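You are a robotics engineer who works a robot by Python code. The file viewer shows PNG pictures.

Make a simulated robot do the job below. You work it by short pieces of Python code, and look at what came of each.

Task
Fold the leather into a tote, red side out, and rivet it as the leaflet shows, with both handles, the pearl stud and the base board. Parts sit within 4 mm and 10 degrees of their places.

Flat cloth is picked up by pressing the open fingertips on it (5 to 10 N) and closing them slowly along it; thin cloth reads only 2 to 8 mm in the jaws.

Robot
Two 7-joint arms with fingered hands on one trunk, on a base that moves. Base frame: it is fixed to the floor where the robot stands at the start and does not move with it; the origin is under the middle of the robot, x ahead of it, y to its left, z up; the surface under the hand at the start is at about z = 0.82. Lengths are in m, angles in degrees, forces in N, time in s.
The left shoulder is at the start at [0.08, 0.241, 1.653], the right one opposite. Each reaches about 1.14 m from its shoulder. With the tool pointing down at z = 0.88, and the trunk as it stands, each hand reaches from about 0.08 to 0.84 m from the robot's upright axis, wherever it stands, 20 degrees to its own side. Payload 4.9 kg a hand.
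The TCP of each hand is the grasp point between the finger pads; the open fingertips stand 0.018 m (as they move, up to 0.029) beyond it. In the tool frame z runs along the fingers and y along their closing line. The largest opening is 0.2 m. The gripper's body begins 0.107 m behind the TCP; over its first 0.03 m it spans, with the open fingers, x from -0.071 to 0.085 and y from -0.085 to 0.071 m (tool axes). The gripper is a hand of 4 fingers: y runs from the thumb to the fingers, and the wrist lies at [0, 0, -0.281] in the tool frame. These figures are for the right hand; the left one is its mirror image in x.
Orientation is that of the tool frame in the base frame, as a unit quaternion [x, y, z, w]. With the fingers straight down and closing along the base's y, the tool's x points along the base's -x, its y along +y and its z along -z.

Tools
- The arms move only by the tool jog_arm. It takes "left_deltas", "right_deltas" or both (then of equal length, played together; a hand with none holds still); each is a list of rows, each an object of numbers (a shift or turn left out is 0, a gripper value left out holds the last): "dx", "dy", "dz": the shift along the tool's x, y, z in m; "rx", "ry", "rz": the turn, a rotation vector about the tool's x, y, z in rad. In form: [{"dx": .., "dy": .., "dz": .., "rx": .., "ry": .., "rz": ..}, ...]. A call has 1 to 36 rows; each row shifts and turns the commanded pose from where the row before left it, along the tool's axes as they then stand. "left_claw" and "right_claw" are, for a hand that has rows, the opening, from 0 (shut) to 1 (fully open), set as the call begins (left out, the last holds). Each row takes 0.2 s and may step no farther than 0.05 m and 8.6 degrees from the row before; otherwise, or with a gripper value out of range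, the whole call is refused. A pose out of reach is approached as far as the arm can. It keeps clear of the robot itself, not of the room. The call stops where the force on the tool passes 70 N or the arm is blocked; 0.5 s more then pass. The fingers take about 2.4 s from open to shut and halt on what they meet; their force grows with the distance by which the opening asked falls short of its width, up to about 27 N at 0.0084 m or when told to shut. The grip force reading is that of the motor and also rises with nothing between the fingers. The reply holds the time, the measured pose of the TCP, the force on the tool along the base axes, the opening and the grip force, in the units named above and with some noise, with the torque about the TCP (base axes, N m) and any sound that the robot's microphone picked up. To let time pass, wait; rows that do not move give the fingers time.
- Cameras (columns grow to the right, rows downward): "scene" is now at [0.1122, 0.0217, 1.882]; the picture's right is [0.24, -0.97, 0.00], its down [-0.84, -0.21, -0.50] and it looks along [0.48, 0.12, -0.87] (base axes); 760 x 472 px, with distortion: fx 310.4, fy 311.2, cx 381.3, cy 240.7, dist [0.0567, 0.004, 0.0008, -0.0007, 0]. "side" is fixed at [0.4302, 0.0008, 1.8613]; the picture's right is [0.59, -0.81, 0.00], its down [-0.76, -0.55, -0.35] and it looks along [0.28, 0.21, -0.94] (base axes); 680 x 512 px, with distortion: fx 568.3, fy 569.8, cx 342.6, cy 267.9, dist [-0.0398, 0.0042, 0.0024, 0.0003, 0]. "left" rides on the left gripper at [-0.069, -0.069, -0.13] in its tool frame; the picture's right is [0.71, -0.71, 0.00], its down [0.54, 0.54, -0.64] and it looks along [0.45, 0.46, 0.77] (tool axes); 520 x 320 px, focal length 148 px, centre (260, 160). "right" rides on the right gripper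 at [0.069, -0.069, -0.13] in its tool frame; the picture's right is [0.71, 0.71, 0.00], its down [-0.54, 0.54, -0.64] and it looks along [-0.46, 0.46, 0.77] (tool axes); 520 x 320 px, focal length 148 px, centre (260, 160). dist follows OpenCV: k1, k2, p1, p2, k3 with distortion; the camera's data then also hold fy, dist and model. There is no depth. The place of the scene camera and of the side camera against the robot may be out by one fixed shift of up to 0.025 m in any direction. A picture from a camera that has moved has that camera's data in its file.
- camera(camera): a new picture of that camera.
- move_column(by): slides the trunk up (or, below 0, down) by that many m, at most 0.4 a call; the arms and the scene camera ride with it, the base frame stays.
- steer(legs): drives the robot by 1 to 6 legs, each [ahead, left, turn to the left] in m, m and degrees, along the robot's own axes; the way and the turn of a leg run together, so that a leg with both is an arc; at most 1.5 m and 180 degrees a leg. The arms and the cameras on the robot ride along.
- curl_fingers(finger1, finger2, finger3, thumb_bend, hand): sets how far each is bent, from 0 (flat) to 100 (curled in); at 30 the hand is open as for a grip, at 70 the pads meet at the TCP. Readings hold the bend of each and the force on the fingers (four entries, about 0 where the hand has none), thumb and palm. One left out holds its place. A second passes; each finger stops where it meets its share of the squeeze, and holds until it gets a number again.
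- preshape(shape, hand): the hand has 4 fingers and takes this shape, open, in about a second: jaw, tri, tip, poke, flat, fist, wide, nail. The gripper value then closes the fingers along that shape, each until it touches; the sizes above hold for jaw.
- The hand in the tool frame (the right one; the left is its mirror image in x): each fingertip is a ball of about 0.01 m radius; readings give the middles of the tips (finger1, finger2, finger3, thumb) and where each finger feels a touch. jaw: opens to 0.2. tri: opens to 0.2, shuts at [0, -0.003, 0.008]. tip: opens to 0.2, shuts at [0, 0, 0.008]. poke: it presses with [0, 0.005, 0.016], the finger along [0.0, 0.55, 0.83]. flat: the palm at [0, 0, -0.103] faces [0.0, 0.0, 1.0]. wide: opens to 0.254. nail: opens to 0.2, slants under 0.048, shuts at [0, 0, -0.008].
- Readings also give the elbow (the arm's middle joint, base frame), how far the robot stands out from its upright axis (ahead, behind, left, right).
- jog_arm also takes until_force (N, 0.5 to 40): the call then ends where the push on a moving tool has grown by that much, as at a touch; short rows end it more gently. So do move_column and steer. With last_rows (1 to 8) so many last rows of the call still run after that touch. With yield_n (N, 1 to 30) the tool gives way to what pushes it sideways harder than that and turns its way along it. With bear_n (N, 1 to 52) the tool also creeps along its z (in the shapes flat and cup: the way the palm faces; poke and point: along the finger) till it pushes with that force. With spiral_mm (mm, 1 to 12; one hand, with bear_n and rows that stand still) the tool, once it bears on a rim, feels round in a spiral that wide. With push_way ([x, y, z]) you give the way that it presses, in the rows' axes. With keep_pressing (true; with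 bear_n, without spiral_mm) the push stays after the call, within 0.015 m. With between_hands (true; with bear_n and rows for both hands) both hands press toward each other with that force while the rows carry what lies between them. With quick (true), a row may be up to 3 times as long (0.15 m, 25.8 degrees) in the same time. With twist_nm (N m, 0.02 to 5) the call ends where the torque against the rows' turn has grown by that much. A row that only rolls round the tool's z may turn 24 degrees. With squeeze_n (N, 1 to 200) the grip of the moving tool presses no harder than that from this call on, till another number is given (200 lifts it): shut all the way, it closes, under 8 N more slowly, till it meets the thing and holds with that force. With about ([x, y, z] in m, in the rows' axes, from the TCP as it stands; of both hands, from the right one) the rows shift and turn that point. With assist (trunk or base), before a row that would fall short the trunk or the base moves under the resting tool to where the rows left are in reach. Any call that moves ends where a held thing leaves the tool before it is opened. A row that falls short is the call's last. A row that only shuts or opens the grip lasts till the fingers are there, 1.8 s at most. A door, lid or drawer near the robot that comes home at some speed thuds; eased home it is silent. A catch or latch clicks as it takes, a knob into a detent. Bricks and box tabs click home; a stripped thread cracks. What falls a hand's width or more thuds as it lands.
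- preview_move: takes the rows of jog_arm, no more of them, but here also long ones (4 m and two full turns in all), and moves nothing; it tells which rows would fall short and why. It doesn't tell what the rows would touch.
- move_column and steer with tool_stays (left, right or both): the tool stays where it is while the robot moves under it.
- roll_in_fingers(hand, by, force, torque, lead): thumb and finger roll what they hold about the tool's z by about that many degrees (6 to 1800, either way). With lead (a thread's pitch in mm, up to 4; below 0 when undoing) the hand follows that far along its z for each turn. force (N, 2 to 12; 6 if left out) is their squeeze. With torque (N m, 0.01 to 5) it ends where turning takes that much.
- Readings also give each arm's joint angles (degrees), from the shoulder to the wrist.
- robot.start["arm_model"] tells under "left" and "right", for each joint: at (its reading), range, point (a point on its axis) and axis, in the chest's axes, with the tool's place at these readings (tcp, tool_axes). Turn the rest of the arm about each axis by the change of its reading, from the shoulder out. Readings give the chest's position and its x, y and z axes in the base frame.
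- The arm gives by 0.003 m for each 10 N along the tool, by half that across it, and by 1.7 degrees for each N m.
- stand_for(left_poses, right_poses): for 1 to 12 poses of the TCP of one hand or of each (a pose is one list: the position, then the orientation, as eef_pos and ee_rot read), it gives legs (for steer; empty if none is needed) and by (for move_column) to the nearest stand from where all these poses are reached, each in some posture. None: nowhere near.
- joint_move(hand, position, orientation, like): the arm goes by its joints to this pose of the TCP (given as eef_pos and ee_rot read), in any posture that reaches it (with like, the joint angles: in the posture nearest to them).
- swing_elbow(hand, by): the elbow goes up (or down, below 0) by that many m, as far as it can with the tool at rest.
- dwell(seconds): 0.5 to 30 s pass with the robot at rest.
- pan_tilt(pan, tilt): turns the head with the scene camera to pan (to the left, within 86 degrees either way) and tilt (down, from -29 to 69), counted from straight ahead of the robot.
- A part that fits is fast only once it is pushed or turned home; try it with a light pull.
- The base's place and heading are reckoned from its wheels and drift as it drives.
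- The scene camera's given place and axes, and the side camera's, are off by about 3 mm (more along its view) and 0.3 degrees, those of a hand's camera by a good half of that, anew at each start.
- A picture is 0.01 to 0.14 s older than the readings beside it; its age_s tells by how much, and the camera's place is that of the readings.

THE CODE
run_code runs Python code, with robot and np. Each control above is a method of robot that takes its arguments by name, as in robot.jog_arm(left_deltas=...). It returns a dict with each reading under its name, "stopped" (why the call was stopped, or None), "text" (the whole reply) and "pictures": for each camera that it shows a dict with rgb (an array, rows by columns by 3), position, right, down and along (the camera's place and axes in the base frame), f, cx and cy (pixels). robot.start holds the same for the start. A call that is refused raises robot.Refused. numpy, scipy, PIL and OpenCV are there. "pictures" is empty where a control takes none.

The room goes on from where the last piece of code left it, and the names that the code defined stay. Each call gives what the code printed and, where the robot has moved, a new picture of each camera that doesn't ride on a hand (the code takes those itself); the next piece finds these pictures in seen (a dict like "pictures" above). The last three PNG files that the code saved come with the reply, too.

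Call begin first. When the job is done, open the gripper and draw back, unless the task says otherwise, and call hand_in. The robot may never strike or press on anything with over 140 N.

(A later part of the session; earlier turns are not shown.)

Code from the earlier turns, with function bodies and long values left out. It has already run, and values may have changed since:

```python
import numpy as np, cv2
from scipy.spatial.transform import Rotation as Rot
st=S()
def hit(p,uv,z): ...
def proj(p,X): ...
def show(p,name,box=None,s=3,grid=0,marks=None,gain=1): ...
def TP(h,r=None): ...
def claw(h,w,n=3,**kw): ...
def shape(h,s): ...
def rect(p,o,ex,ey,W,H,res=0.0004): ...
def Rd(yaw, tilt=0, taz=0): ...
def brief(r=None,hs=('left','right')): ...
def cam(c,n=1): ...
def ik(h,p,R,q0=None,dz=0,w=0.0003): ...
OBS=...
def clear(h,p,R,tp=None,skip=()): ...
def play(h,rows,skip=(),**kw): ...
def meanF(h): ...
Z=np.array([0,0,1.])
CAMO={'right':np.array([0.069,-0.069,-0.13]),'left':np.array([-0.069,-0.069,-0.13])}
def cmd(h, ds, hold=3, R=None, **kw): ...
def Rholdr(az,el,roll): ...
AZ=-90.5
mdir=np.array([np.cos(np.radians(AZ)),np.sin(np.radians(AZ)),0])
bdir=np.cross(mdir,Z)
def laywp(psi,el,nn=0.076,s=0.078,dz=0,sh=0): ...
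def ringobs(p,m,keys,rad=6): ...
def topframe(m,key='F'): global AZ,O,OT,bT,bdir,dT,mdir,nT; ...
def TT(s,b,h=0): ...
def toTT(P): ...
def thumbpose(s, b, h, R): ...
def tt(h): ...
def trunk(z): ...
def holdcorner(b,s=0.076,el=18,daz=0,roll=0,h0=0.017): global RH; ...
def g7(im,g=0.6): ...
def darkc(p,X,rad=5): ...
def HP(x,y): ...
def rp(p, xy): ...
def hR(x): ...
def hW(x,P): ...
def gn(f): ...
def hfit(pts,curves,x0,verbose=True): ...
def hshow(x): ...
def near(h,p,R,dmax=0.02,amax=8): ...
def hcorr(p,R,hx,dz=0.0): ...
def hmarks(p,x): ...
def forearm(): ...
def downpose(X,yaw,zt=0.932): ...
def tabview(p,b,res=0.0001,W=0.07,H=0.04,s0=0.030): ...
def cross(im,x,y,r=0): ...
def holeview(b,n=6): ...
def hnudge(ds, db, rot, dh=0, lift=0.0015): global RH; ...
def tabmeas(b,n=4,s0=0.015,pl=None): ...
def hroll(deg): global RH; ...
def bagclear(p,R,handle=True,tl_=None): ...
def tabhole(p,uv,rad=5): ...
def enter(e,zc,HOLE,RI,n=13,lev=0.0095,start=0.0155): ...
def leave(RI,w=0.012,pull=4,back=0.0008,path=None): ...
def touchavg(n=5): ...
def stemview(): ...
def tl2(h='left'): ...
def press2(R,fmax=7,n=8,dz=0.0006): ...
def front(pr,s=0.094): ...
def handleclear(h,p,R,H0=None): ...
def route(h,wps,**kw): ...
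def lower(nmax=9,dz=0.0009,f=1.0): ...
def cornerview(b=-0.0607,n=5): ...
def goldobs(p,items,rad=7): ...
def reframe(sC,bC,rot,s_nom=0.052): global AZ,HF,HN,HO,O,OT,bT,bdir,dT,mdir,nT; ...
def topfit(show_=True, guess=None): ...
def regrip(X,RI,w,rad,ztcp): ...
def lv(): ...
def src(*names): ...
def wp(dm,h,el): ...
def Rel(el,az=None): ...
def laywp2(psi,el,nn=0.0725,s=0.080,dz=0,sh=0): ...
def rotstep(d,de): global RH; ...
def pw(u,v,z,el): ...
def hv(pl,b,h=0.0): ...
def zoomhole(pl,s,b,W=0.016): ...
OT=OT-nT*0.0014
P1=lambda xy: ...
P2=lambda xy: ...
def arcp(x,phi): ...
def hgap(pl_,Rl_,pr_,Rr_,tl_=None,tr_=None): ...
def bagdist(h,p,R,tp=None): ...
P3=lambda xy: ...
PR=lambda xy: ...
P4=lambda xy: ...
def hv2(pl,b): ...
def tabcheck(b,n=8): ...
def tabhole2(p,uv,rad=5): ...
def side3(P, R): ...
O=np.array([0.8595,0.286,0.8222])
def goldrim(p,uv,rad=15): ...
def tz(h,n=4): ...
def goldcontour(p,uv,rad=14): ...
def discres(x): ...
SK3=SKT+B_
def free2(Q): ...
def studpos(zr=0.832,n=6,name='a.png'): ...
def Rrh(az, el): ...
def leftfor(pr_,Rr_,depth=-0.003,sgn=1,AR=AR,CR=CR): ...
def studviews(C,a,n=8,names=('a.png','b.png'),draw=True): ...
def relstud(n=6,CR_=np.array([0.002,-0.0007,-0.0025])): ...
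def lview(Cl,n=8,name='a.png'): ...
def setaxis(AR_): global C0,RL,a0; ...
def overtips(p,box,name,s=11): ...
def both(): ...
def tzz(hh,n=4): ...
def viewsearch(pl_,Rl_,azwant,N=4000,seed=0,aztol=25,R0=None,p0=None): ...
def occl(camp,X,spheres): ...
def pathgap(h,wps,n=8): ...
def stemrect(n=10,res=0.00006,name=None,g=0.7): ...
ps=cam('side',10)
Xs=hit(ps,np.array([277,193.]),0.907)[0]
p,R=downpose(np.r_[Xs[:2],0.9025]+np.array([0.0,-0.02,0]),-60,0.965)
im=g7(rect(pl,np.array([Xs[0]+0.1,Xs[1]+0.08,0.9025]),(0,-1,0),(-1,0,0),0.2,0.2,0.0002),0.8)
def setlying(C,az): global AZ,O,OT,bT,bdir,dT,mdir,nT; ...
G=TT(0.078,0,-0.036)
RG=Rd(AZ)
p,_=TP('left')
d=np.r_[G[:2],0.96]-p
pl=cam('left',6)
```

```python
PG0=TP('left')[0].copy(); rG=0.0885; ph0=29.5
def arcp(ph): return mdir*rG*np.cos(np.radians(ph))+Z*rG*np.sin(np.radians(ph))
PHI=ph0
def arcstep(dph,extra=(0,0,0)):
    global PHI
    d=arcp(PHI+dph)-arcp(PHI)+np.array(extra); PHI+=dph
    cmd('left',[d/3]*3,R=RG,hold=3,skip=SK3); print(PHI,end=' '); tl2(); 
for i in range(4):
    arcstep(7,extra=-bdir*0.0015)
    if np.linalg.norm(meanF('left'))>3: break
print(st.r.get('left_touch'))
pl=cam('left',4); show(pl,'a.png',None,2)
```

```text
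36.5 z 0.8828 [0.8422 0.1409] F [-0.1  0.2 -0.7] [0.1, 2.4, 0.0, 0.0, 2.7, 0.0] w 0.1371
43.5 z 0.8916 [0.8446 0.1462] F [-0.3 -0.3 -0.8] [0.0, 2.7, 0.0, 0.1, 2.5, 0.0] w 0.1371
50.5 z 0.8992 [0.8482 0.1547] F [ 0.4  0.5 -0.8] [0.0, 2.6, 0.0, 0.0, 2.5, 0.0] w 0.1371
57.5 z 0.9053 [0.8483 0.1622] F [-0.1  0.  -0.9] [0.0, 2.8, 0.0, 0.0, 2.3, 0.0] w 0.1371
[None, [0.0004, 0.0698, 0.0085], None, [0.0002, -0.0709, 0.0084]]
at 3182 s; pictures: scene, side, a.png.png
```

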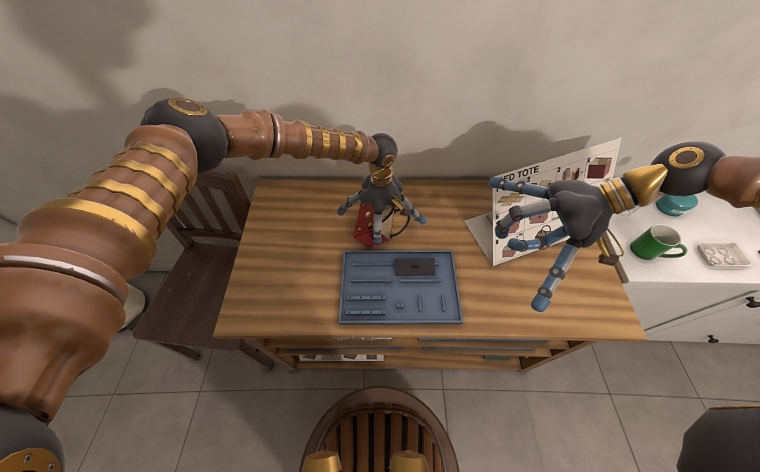

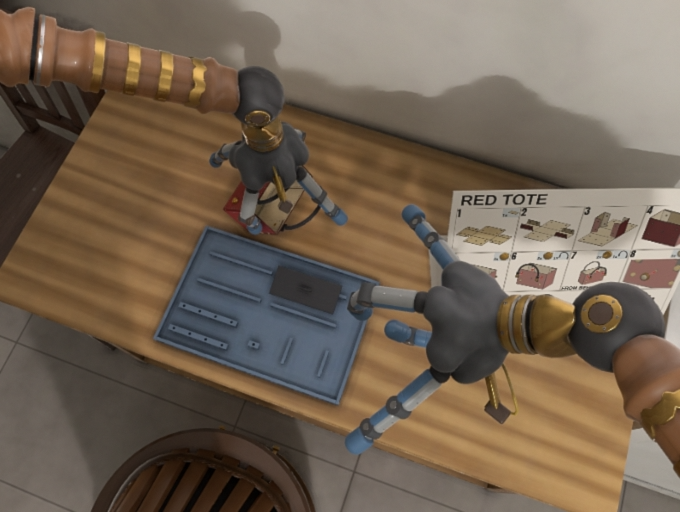

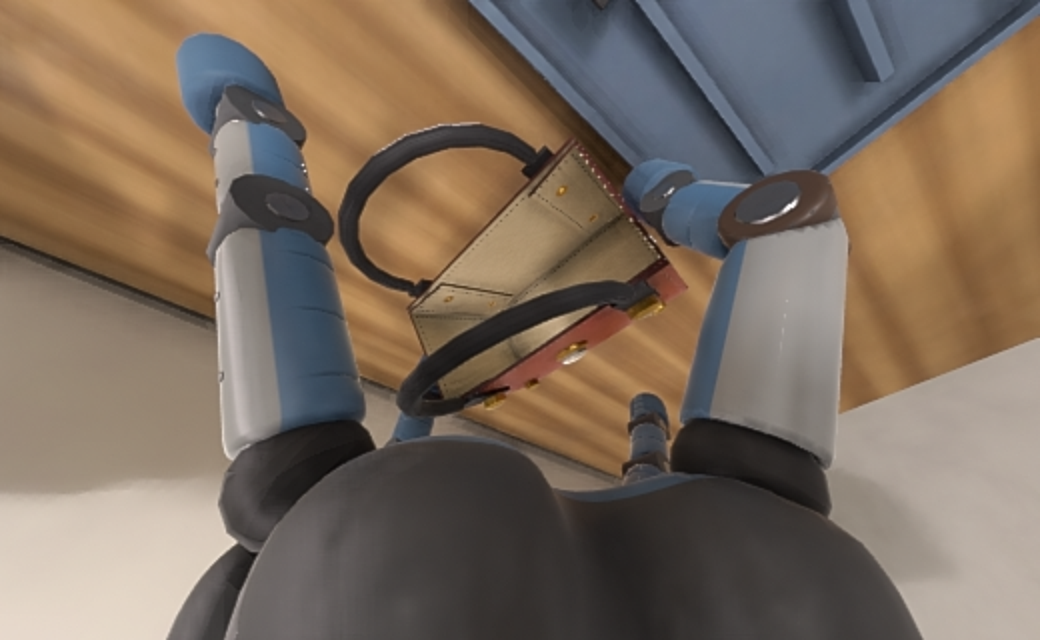

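```python
for i in range(5):
    arcstep(6.5,extra=-bdir*0.0015)
    if np.linalg.norm(meanF('left'))>3: break
print(st.r.get('left_touch'))
pl=cam('left',4); show(pl,'a.png',None,2)
ps=cam('side',4); show(ps,'b.png',(180,90,360,270),5)
```

```text
64.0 z 0.9113 [0.8498 0.1709] F [ 0.2 -0.  -0.6] [0.1, 2.7, 0.0, 0.0, 2.6, 0.0] w 0.1371
70.5 z 0.9127 [0.8542 0.1794] F [ 0.  -0.1 -1.4] [0.0, 2.6, 0.0, 0.0, 2.6, 0.0] w 0.1371
77.0 z 0.9164 [0.8558 0.1882] F [-0.1  0.2 -0.9] [0.1, 2.6, 0.0, 0.0, 2.6, 0.1] w 0.1368
83.5 z 0.9196 [0.8611 0.2007] F [-0.1 -0.3 -1.1] [0.0, 2.7, 0.1, 0.1, 2.6, 0.0] w 0.1368
90.0 z 0.9208 [0.8632 0.2101] F [ 0.1  0.2 -1.1] [0.0, 2.6, 0.0, 0.0, 2.6, 0.1] w 0.1368
[None, [-0.0002, 0.0698, 0.0079], None, [0.0, -0.0706, 0.008]]
at 3189 s; pictures: scene, side, a.png.png, b.png.png
```

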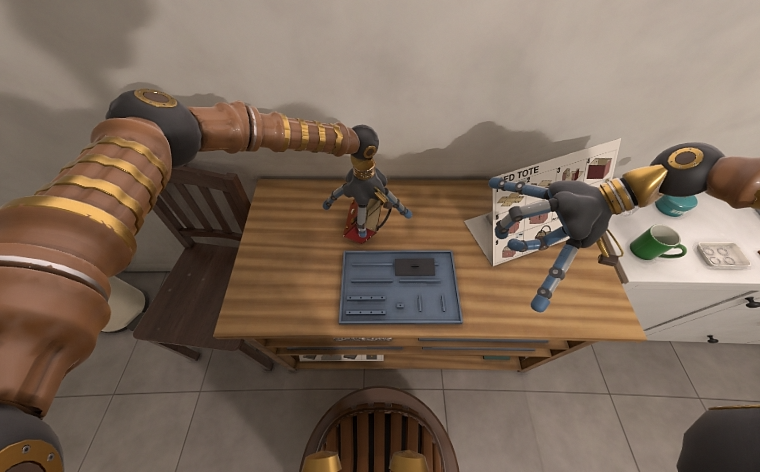

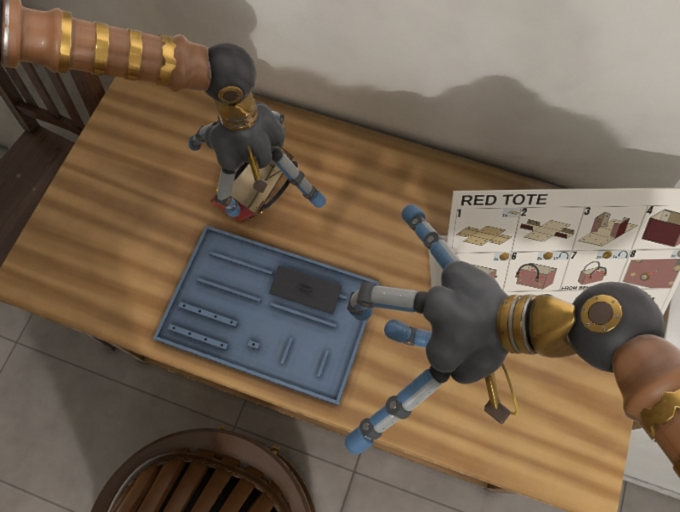

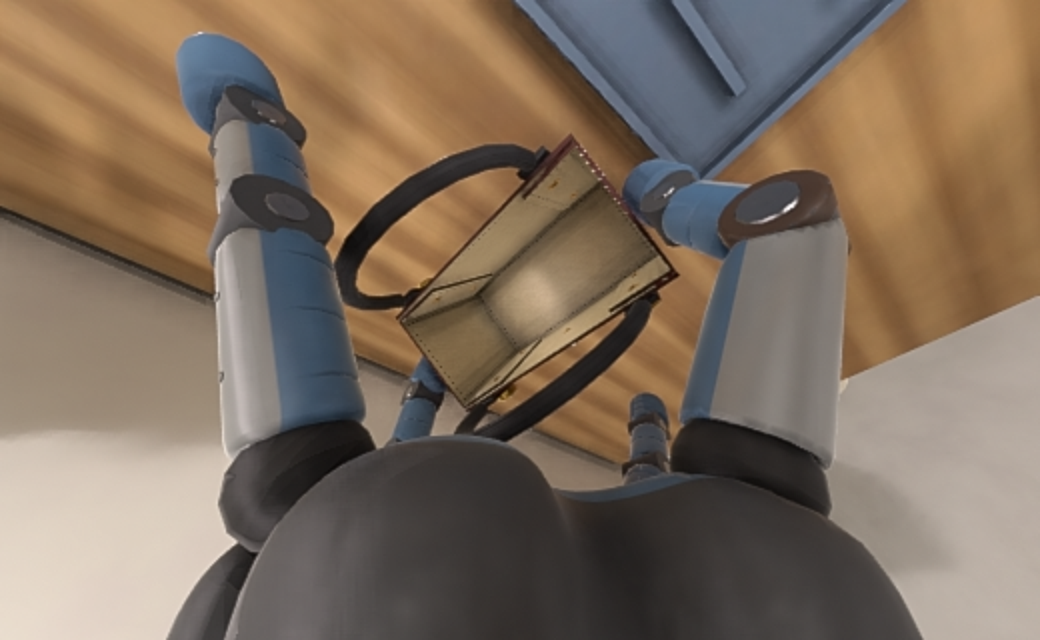

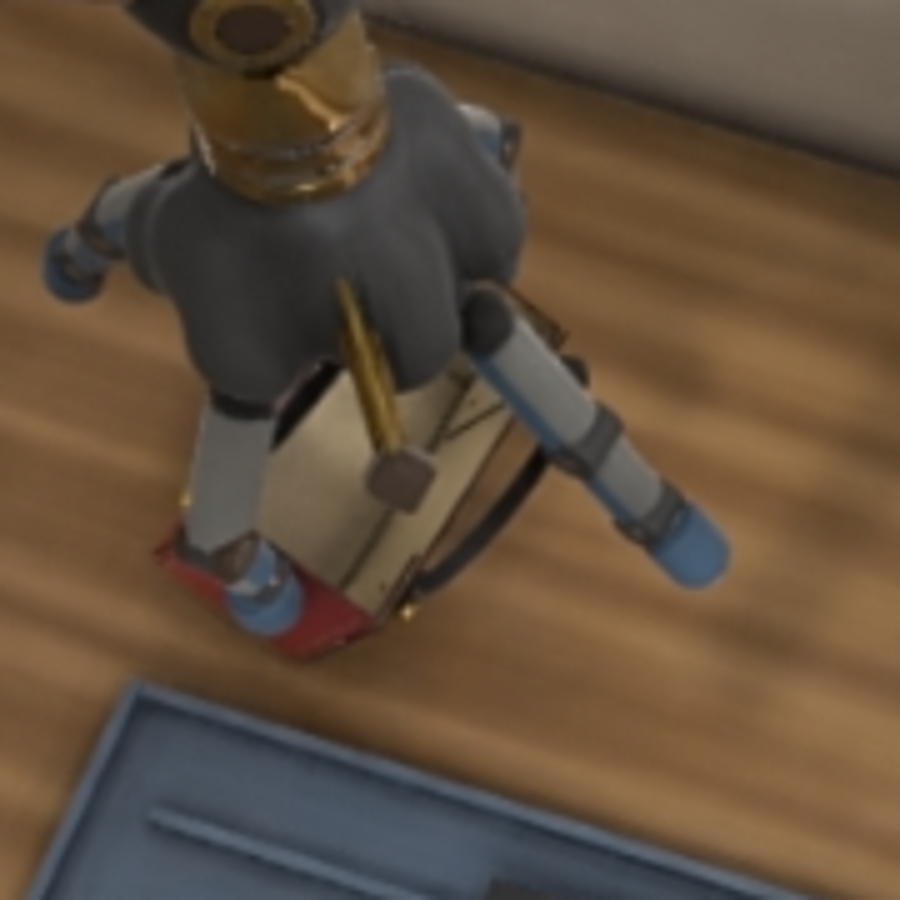

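```python
RLh=RG
def rotl(d,de,n=3,hold=3):
    global RLh
    ax=np.cross(mdir,Z); rows=[]
    for i in range(n):
        Q=Rot.from_rotvec(ax*np.radians(de/n)); R2=Q*RLh; dd=np.array(d)/n+RLh.apply([0,0,0.008])-R2.apply([0,0,0.008]); e=RLh.inv().apply(dd); rv=RLh.inv().apply(ax*np.radians(de/n))
        rows.append(dict(dx=float(e[0]),dy=float(e[1]),dz=float(e[2]),rx=float(rv[0]),ry=float(rv[1]),rz=float(rv[2]))); RLh=R2
    play('left',rows+[dict(dx=0)]*hold,skip=SK3); tl2()
rotl(Z*0.004,0)
rotl((0,0,0),18,n=9)
pl=cam('left',3); show(pl,'a.png',None,2)
for i in range(8):
    rotl(-Z*0.0015,0,n=1,hold=4)
    if meanF('left')[2]>-0.3: break
ps=cam('side',4); show(ps,'b.png',(180,90,360,270),5); print(st.r['left_touch'])
```

```text
z 0.9230 [0.863  0.2092] F [ 0.2 -0.4 -1.4] [0.0, 2.5, 0.0, 0.0, 2.6, 0.0] w 0.1368
z 0.9222 [0.862  0.2119] F [ 0.3  0.  -1.1] [0.1, 2.5, 0.0, 0.0, 2.5, 0.0] w 0.1368
z 0.9229 [0.8648 0.2117] F [-0.1  0.  -1.3] [0.0, 2.5, 0.1, 0.0, 2.5, 0.0] w 0.1368
z 0.9194 [0.8639 0.2126] F [ 0.1  0.2 -1. ] [0.0, 2.5, 0.0, 0.0, 2.4, 0.0] w 0.1368
z 0.9185 [0.8631 0.212 ] F [ 0.3  0.  -1.4] [0.0, 2.5, 0.0, 0.0, 2.6, 0.0] w 0.1368
z 0.9172 [0.8631 0.2126] F [-0.2 -0.  -1.2] [0.1, 2.5, 0.1, 0.0, 2.5, 0.0] w 0.1368
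z 0.9167 [0.8626 0.2123] F [-0.3  0.3 -1.2] [0.0, 2.5, 0.0, 0.1, 2.5, 0.0] w 0.1368
z 0.9141 [0.8638 0.212 ] F [-0.3 -0.  -0.9] [0.1, 2.5, 0.0, 0.1, 2.5, 0.0] w 0.1368
z 0.9140 [0.8634 0.2118] F [-0.3  0.2 -1.2] [0.0, 2.5, 0.0, 0.1, 2.5, 0.1] w 0.1368
z 0.9118 [0.8634 0.2123] F [ 0.5 -0.2 -0.3] [0.0, 2.8, 0.0, 0.0, 2.5, 0.0] w 0.1368
[None, [0.0002, 0.0698, 0.0081], None, [0.0002, -0.0715, 0.008]]
at 3201 s; pictures: scene, side, a.png.png, b.png.png
```

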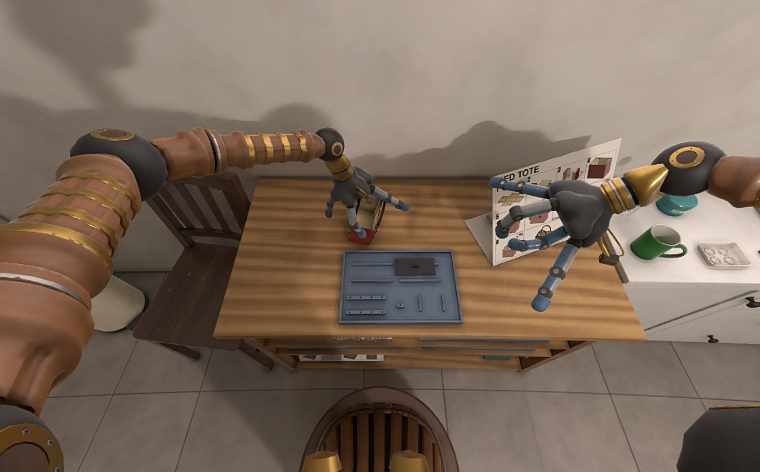

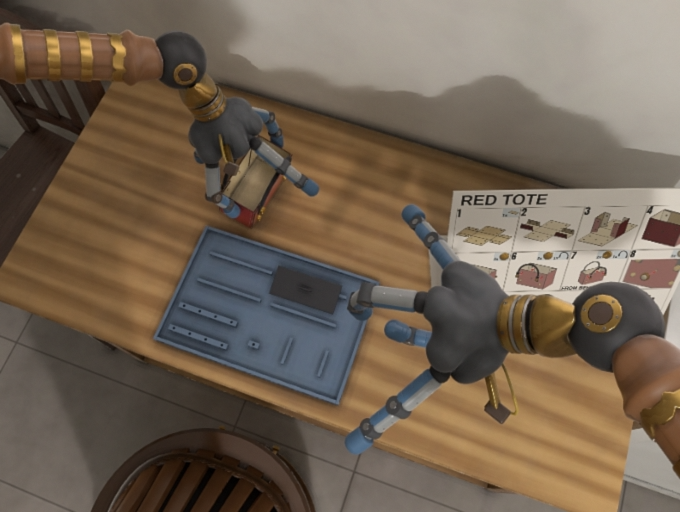

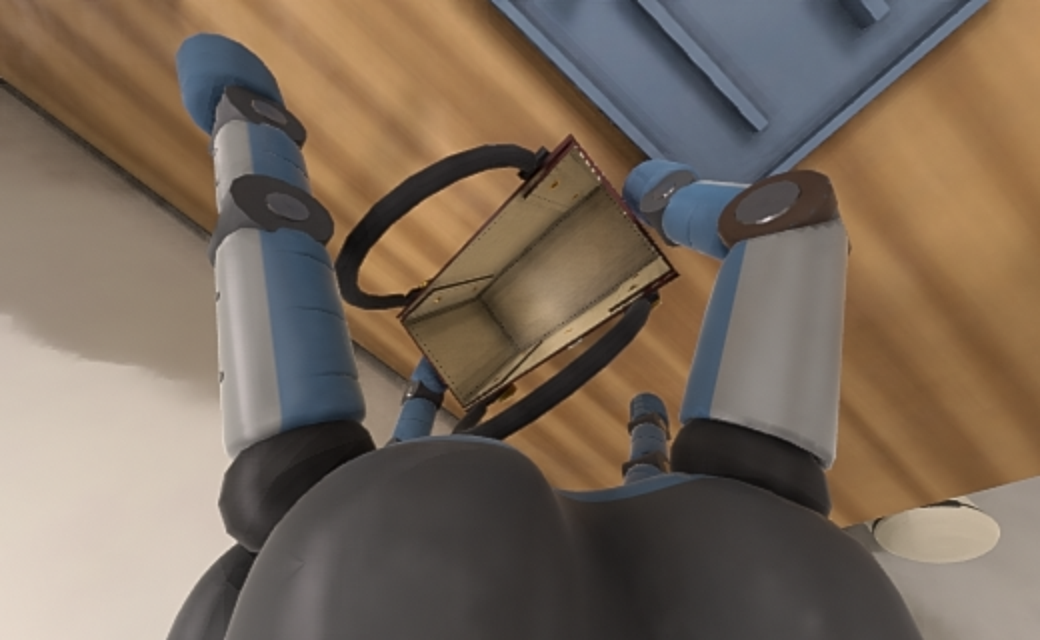

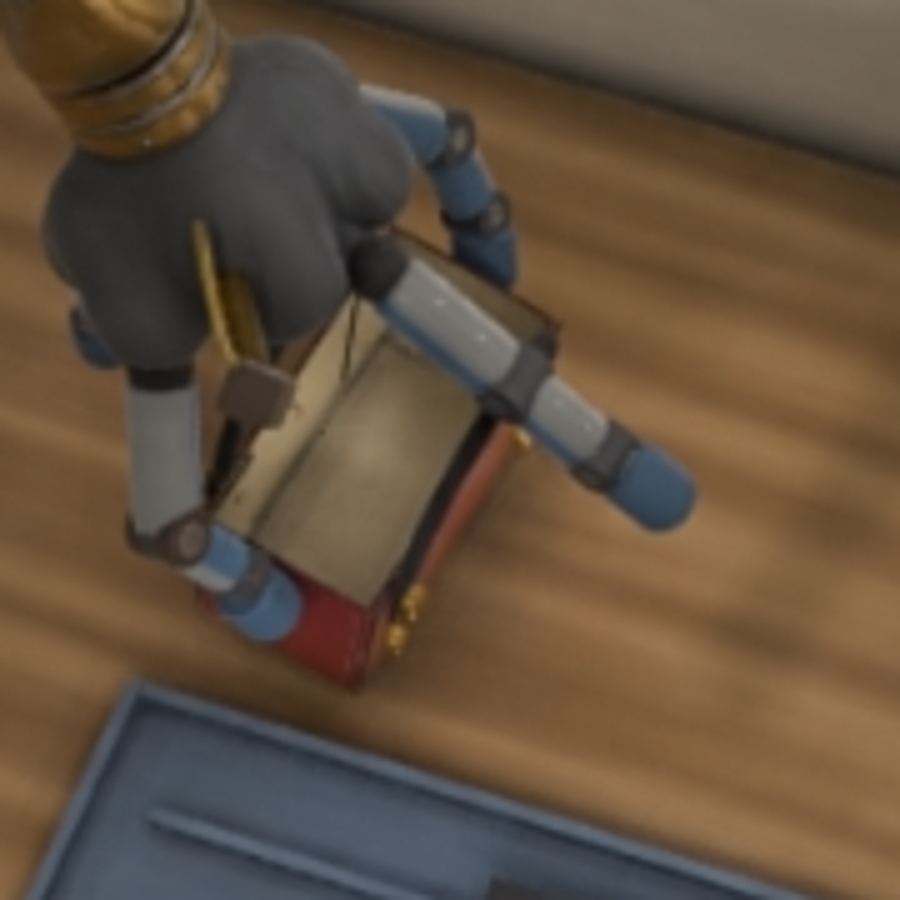

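```python
for i in range(6):
    Fz=meanF('left')[2]; dz=-0.0011 if Fz<0.3 else (-0.0005 if Fz<1.2 else 0.0002)
    rotl(-mdir*0.003+Z*dz,-3,n=2,hold=4)
    if np.linalg.norm(meanF('left'))>4: break
pl=cam('left',4); show(pl,'a.png',None,2); print(st.r['left_touch']); brief(hs='left')
ps=cam('side',4); show(ps,'b.png',(170,90,350,270),5)
```

```text
z 0.9119 [0.8631 0.2151] F [0.4 0.4 0.1] [0.0, 2.7, 0.0, 0.0, 2.7, 0.0] w 0.1368
z 0.9108 [0.8645 0.217 ] F [-0.3  0.6  1.5] [0.0, 2.4, 0.0, 0.0, 3.0, 0.0] w 0.1367
z 0.9101 [0.864  0.2192] F [-0.1  0.2  0.4] [0.1, 2.6, 0.1, 0.0, 2.8, 0.1] w 0.1368
z 0.9099 [0.8646 0.2226] F [ 0.2 -0.1 -0.9] [0.0, 2.8, 0.0, 0.0, 2.7, 0.0] w 0.1368
z 0.9082 [0.8658 0.2231] F [ 0.1  0.1 -0.8] [0.0, 2.6, 0.0, 0.0, 2.5, 0.0] w 0.1367
z 0.9077 [0.8657 0.2277] F [-0.2  0.  -0.6] [0.0, 2.6, 0.0, 0.1, 2.6, 0.0] w 0.1367
[None, [0.0, 0.0707, 0.0076], None, [0.0001, -0.0712, 0.0083]]
t=3209.2 stopped=None
 left p=[0.8657 0.2277 0.9077] z=[ 0.002  0.008 -1.   ] y=[ 0.991 -0.134  0.001] F=[-0.6  0.4 -0.1] w=0.1367 gf=2.9 ff=[0.0, 2.6, 0.0, 0.1, 2.6, 0.0] J=[  17   79 -118   72   87  -60   50]
at 3209 s; pictures: scene, side, a.png.png, b.png.png
```

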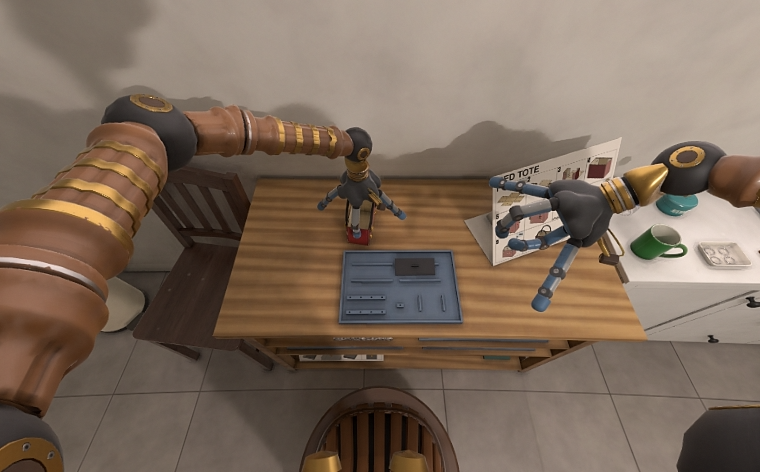

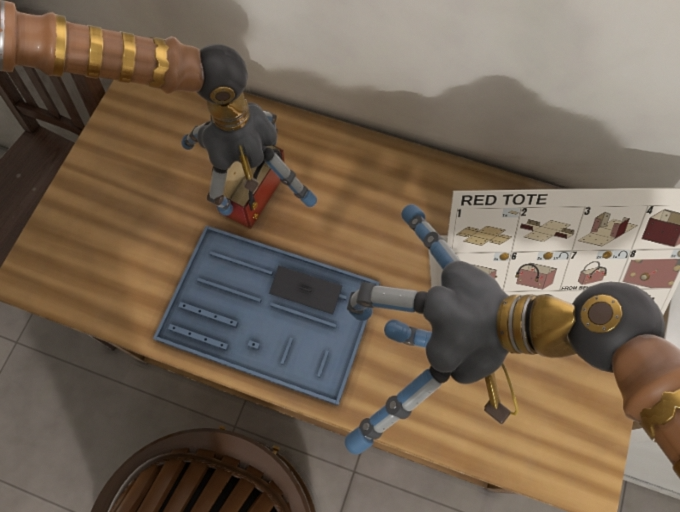

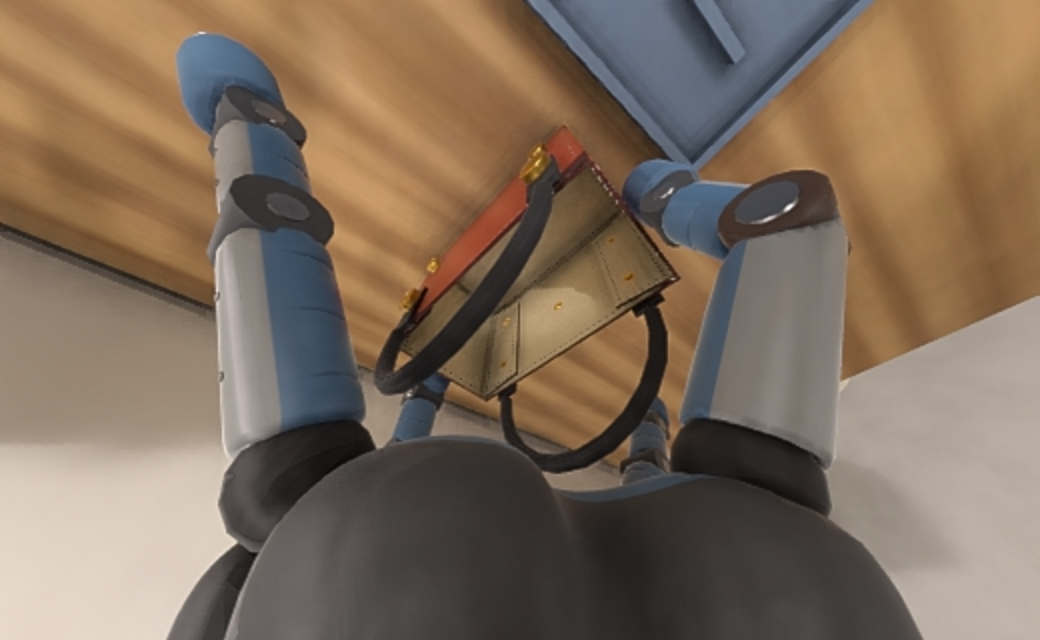

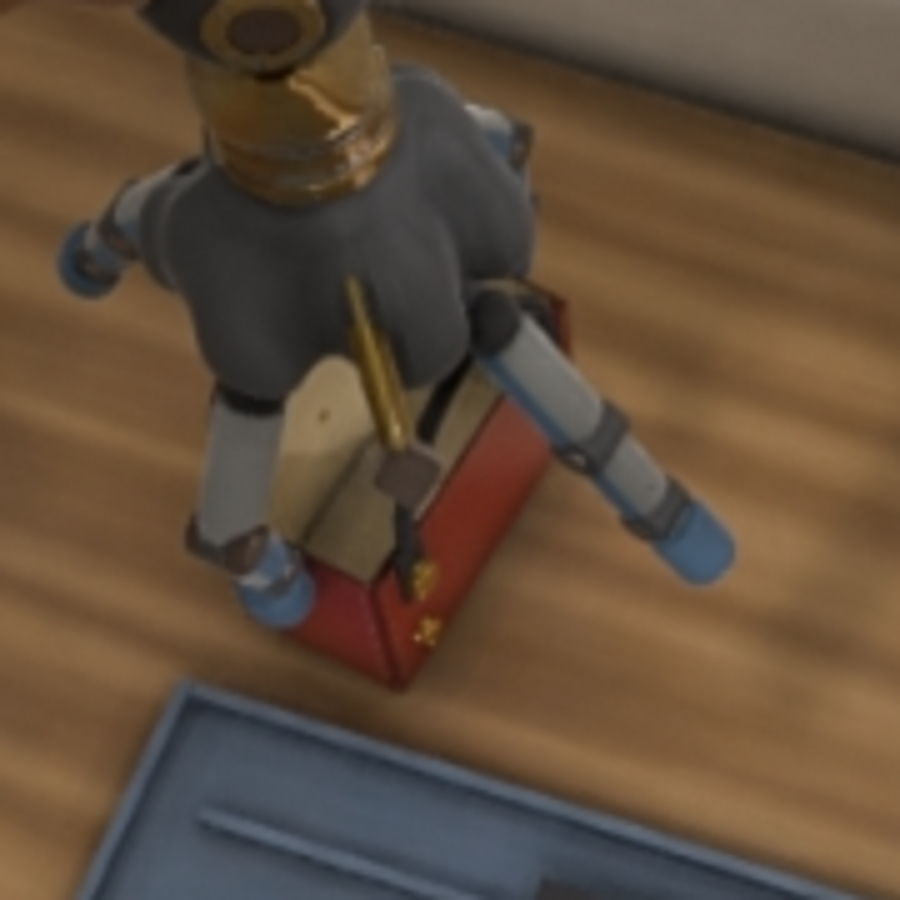

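```python
for i in range(4):
    cmd('left',[(0,0,-0.0006)],R=RG,hold=4,skip=SK3); tl2()
    if meanF('left')[2]>0.8: break
zs=TP('left')[0][2]
cmd('left',[(0,0,0.004)]*3,R=RG,hold=3,skip=SK3); tl2()
PB=np.array([0.875,0.205]); p=TP('left')[0]
print(pathgap('left',[(np.r_[PB,p[2]],Rd(-48)),(np.r_[PB,p[2]],Rd(0))]), ik('left',np.r_[PB,p[2]],Rd(0),q0=np.array(st.r['left_joint angles'])+[0,0,0,0,0,0,97]))
route('left',[(np.r_[PB,p[2]],Rd(-48)),(np.r_[PB,p[2]],Rd(0))],skip=SK3,step=0.01,ang=3,mingap=0.02)
brief(hs='left')
for i in range(14):
    cmd('left',[(0,0,-0.003 if i<3 else -0.0008)],R=Rd(0),hold=4,skip=SK3); tl2()
    if meanF('left')[2]>0.3: break
pl=cam('left',4); show(pl,'a.png',None,2); print(st.r['left_touch'],zs)
```

```text
z 0.9074 [0.8658 0.2276] F [-0.4  0.7  0.3] [0.0, 2.4, 0.0, 0.1, 3.1, 0.0] w 0.1368
z 0.9062 [0.8669 0.2283] F [-0.6  1.3  1.1] [0.0, 2.6, 0.1, 0.0, 3.1, 0.0] w 0.1368
z 0.9181 [0.8652 0.2272] F [-0.1 -0.1 -1.6] [0.1, 2.8, 0.1, 0.1, 2.8, 0.0] w 0.1368
[(0.2185, {'bag': -0.014}), (0.2277, {'bag': -0.014})] (array([  14.656 ,   78.6259, -117.2214,   68.1269,   88.9621,  -60.4686,  146.1742]), np.float64(4.7217838310823847e-07), np.float64(0.00019128932777090347))
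route gap 0.219
t=3219.9 stopped=None
 left p=[0.875  0.2043 0.9182] z=[ 0.001 -0.004 -1.   ] y=[ 0.002  1.    -0.004] F=[ 0.7  0.4 -1.7] w=0.1368 gf=3.5 ff=[0.1, 2.7, 0.1, 0.0, 2.8, 0.1] J=[  16   79 -116   70   88  -62  147]
z 0.9161 [0.8759 0.2038] F [-0.2  0.1 -1.1] [0.0, 2.8, 0.1, 0.0, 2.9, 0.0] w 0.1368
z 0.9120 [0.8752 0.2049] F [-0.1  0.  -1.1] [0.1, 2.8, 0.1, 0.1, 2.8, 0.0] w 0.1368
z 0.9094 [0.8751 0.2053] F [ 0.1 -0.1 -1.5] [0.1, 2.9, 0.0, 0.0, 2.9, 0.0] w 0.1368
z 0.9090 [0.8754 0.2052] F [ 0.  -0.1 -1.4] [0.0, 2.8, 0.1, 0.0, 2.7, 0.1] w 0.1368
z 0.9080 [0.8753 0.205 ] F [-0.   0.2 -1.2] [0.0, 2.8, 0.0, 0.1, 2.8, 0.1] w 0.1368
z 0.9063 [0.8736 0.2059] F [-0.1 -0.1 -0.4] [0.0, 2.5, 0.1, 0.0, 3.0, 0.1] w 0.1367
z 0.9062 [0.8746 0.2048] F [-0.8 -0.3  1.1] [0.1, 2.6, 0.0, 0.1, 3.2, 0.1] w 0.1361
[None, [-0.0004, 0.0706, 0.0078], None, [-0.0008, -0.0711, 0.008]] 0.9062
at 3228 s; pictures: scene, side, a.png.png
```

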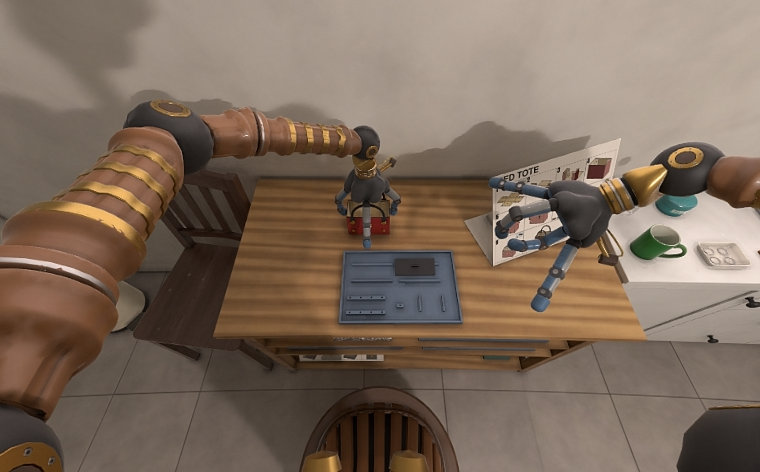

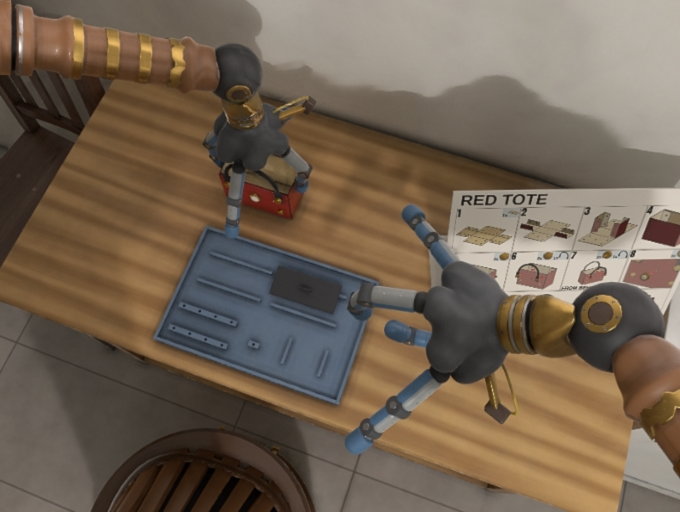

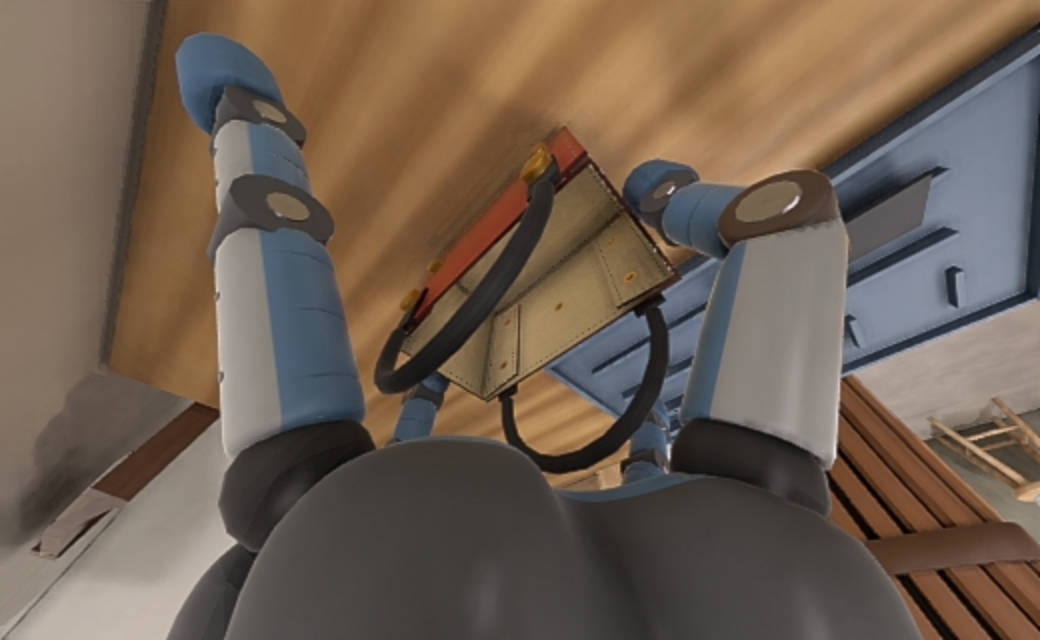

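```python
cmd('left',[(0,0,0.0005)],R=Rd(0),hold=2,skip=SK3)
claw('left',0.172,n=5,squeeze_n=200,skip=SK3); tl2(); assert max(st.r['left_finger forces'])<0.4
cmd('left',[(0,0,0.01)]*3,R=Rd(0),hold=2,skip=SK3); tl2(); assert max(st.r['left_finger forces'])<0.4
cmd('left',[(0,0,0.025)]*3+[(0,0,0.02)],R=Rd(0),hold=2,skip=SK3); tl2()
OBS['bag']=((0.875,0.205,0.90),Rot.identity(),(0.046,0.074,0.083))
def campose(h,X,yaw,zt,tilt=0,taz=0):
    R=Rd(yaw,tilt,taz); c=np.r_[X[:2],zt+0.13]; return c-R.apply(CAMO[h]),R
p,R=campose('left',np.array([0.875,0.205]),-45,1.02); print(p,pathgap('left',[(p,R)]))
route('left',[(p,R)],step=0.025,mingap=0.02)
pl=cam('left',10); show(pl,'a.png',None,2)
im=g7(rect(pl,np.array([0.875+0.06,0.205+0.1,0.916]),(0,-1,0),(-1,0,0),0.2,0.12,0.0002),0.7); show(im,'b.png',s=1.2)
```

```text
z 0.9063 [0.8749 0.2049] F [-0.2 -0.1  0.1] [0.0, 0.0, 0.1, 0.0, 0.0, 0.0] w 0.1717
z 0.9364 [0.8755 0.2053] F [-0.3  0.   0.5] [0.0, 0.0, 0.0, 0.0, 0.1, 0.1] w 0.1717
z 1.0315 [0.8745 0.206 ] F [ 0.  -0.2  0.9] [0.1, 0.1, 0.0, 0.1, 0.0, 0.0] w 0.1717
[0.875  0.3026 1.02  ] [(0.2447, {'bag': 0.022})]
route gap 0.247
at 3235 s; pictures: scene, side, a.png.png, b.png.png
```

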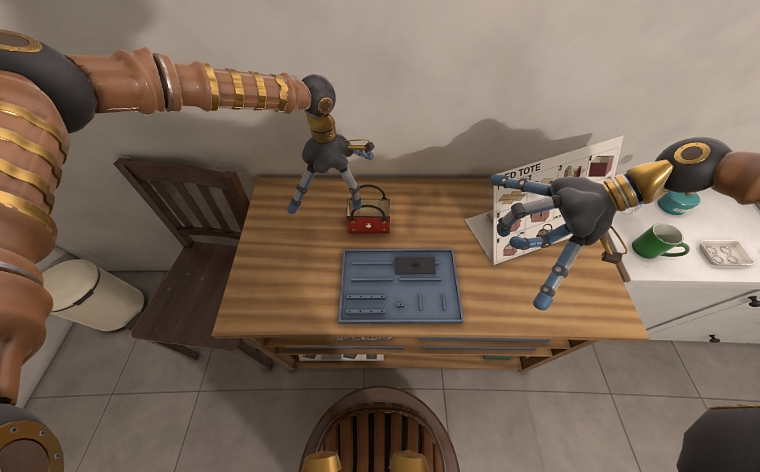

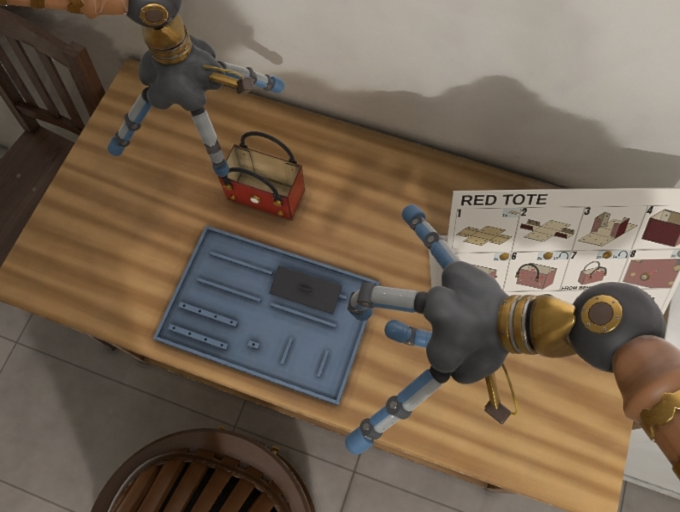

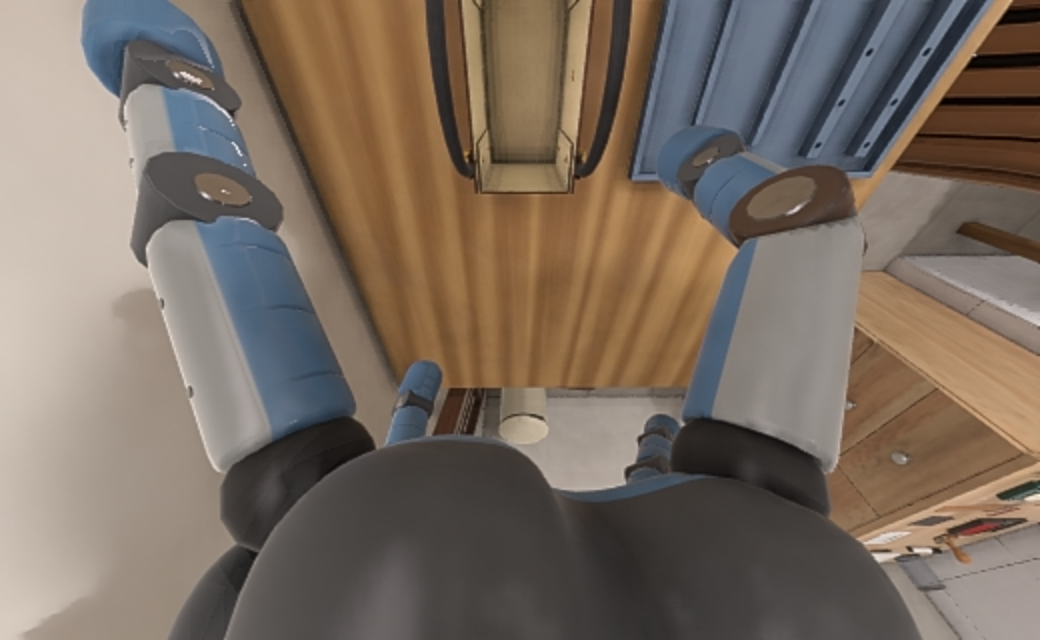

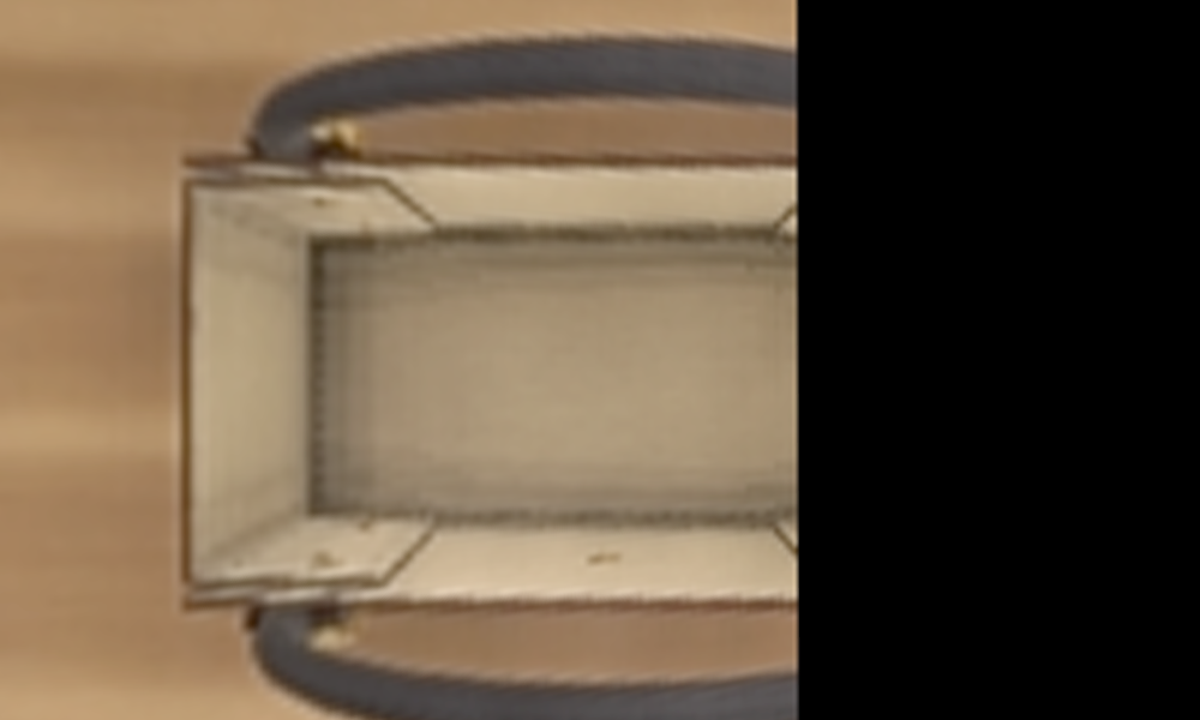

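```python
p,R=campose('left',np.array([0.875,0.205]),-45,1.05,14,-90); print(p,pathgap('left',[(p,R)]))
route('left',[(p,R)],step=0.025,mingap=0.02)
pl=cam('left',12); PLtop=pl
def topr(p,z,name,g=0.7,c=(0.875,0.205)):
    im=g7(rect(p,np.array([c[0]+0.05,c[1]+0.085,z]),(0,-1,0),(-1,0,0),0.17,0.10,0.000125),g).copy()
    cv2.line(im,(680,0),(680,30),(0,255,0),1); cv2.line(im,(680,770),(680,800),(0,255,0),1); cv2.line(im,(0,400),(30,400),(0,255,0),1); cv2.line(im,(1330,400),(1360,400),(0,255,0),1)
    show(im,name,s=1)
topr(pl,0.916,'a.png'); topr(pl,0.8235,'b.png')
```

```text
[0.875  0.2682 1.0303] [(0.2839, {'bag': 0.031})]
route gap 0.284
at 3236 s; pictures: scene, side, a.png.png, b.png.png
```

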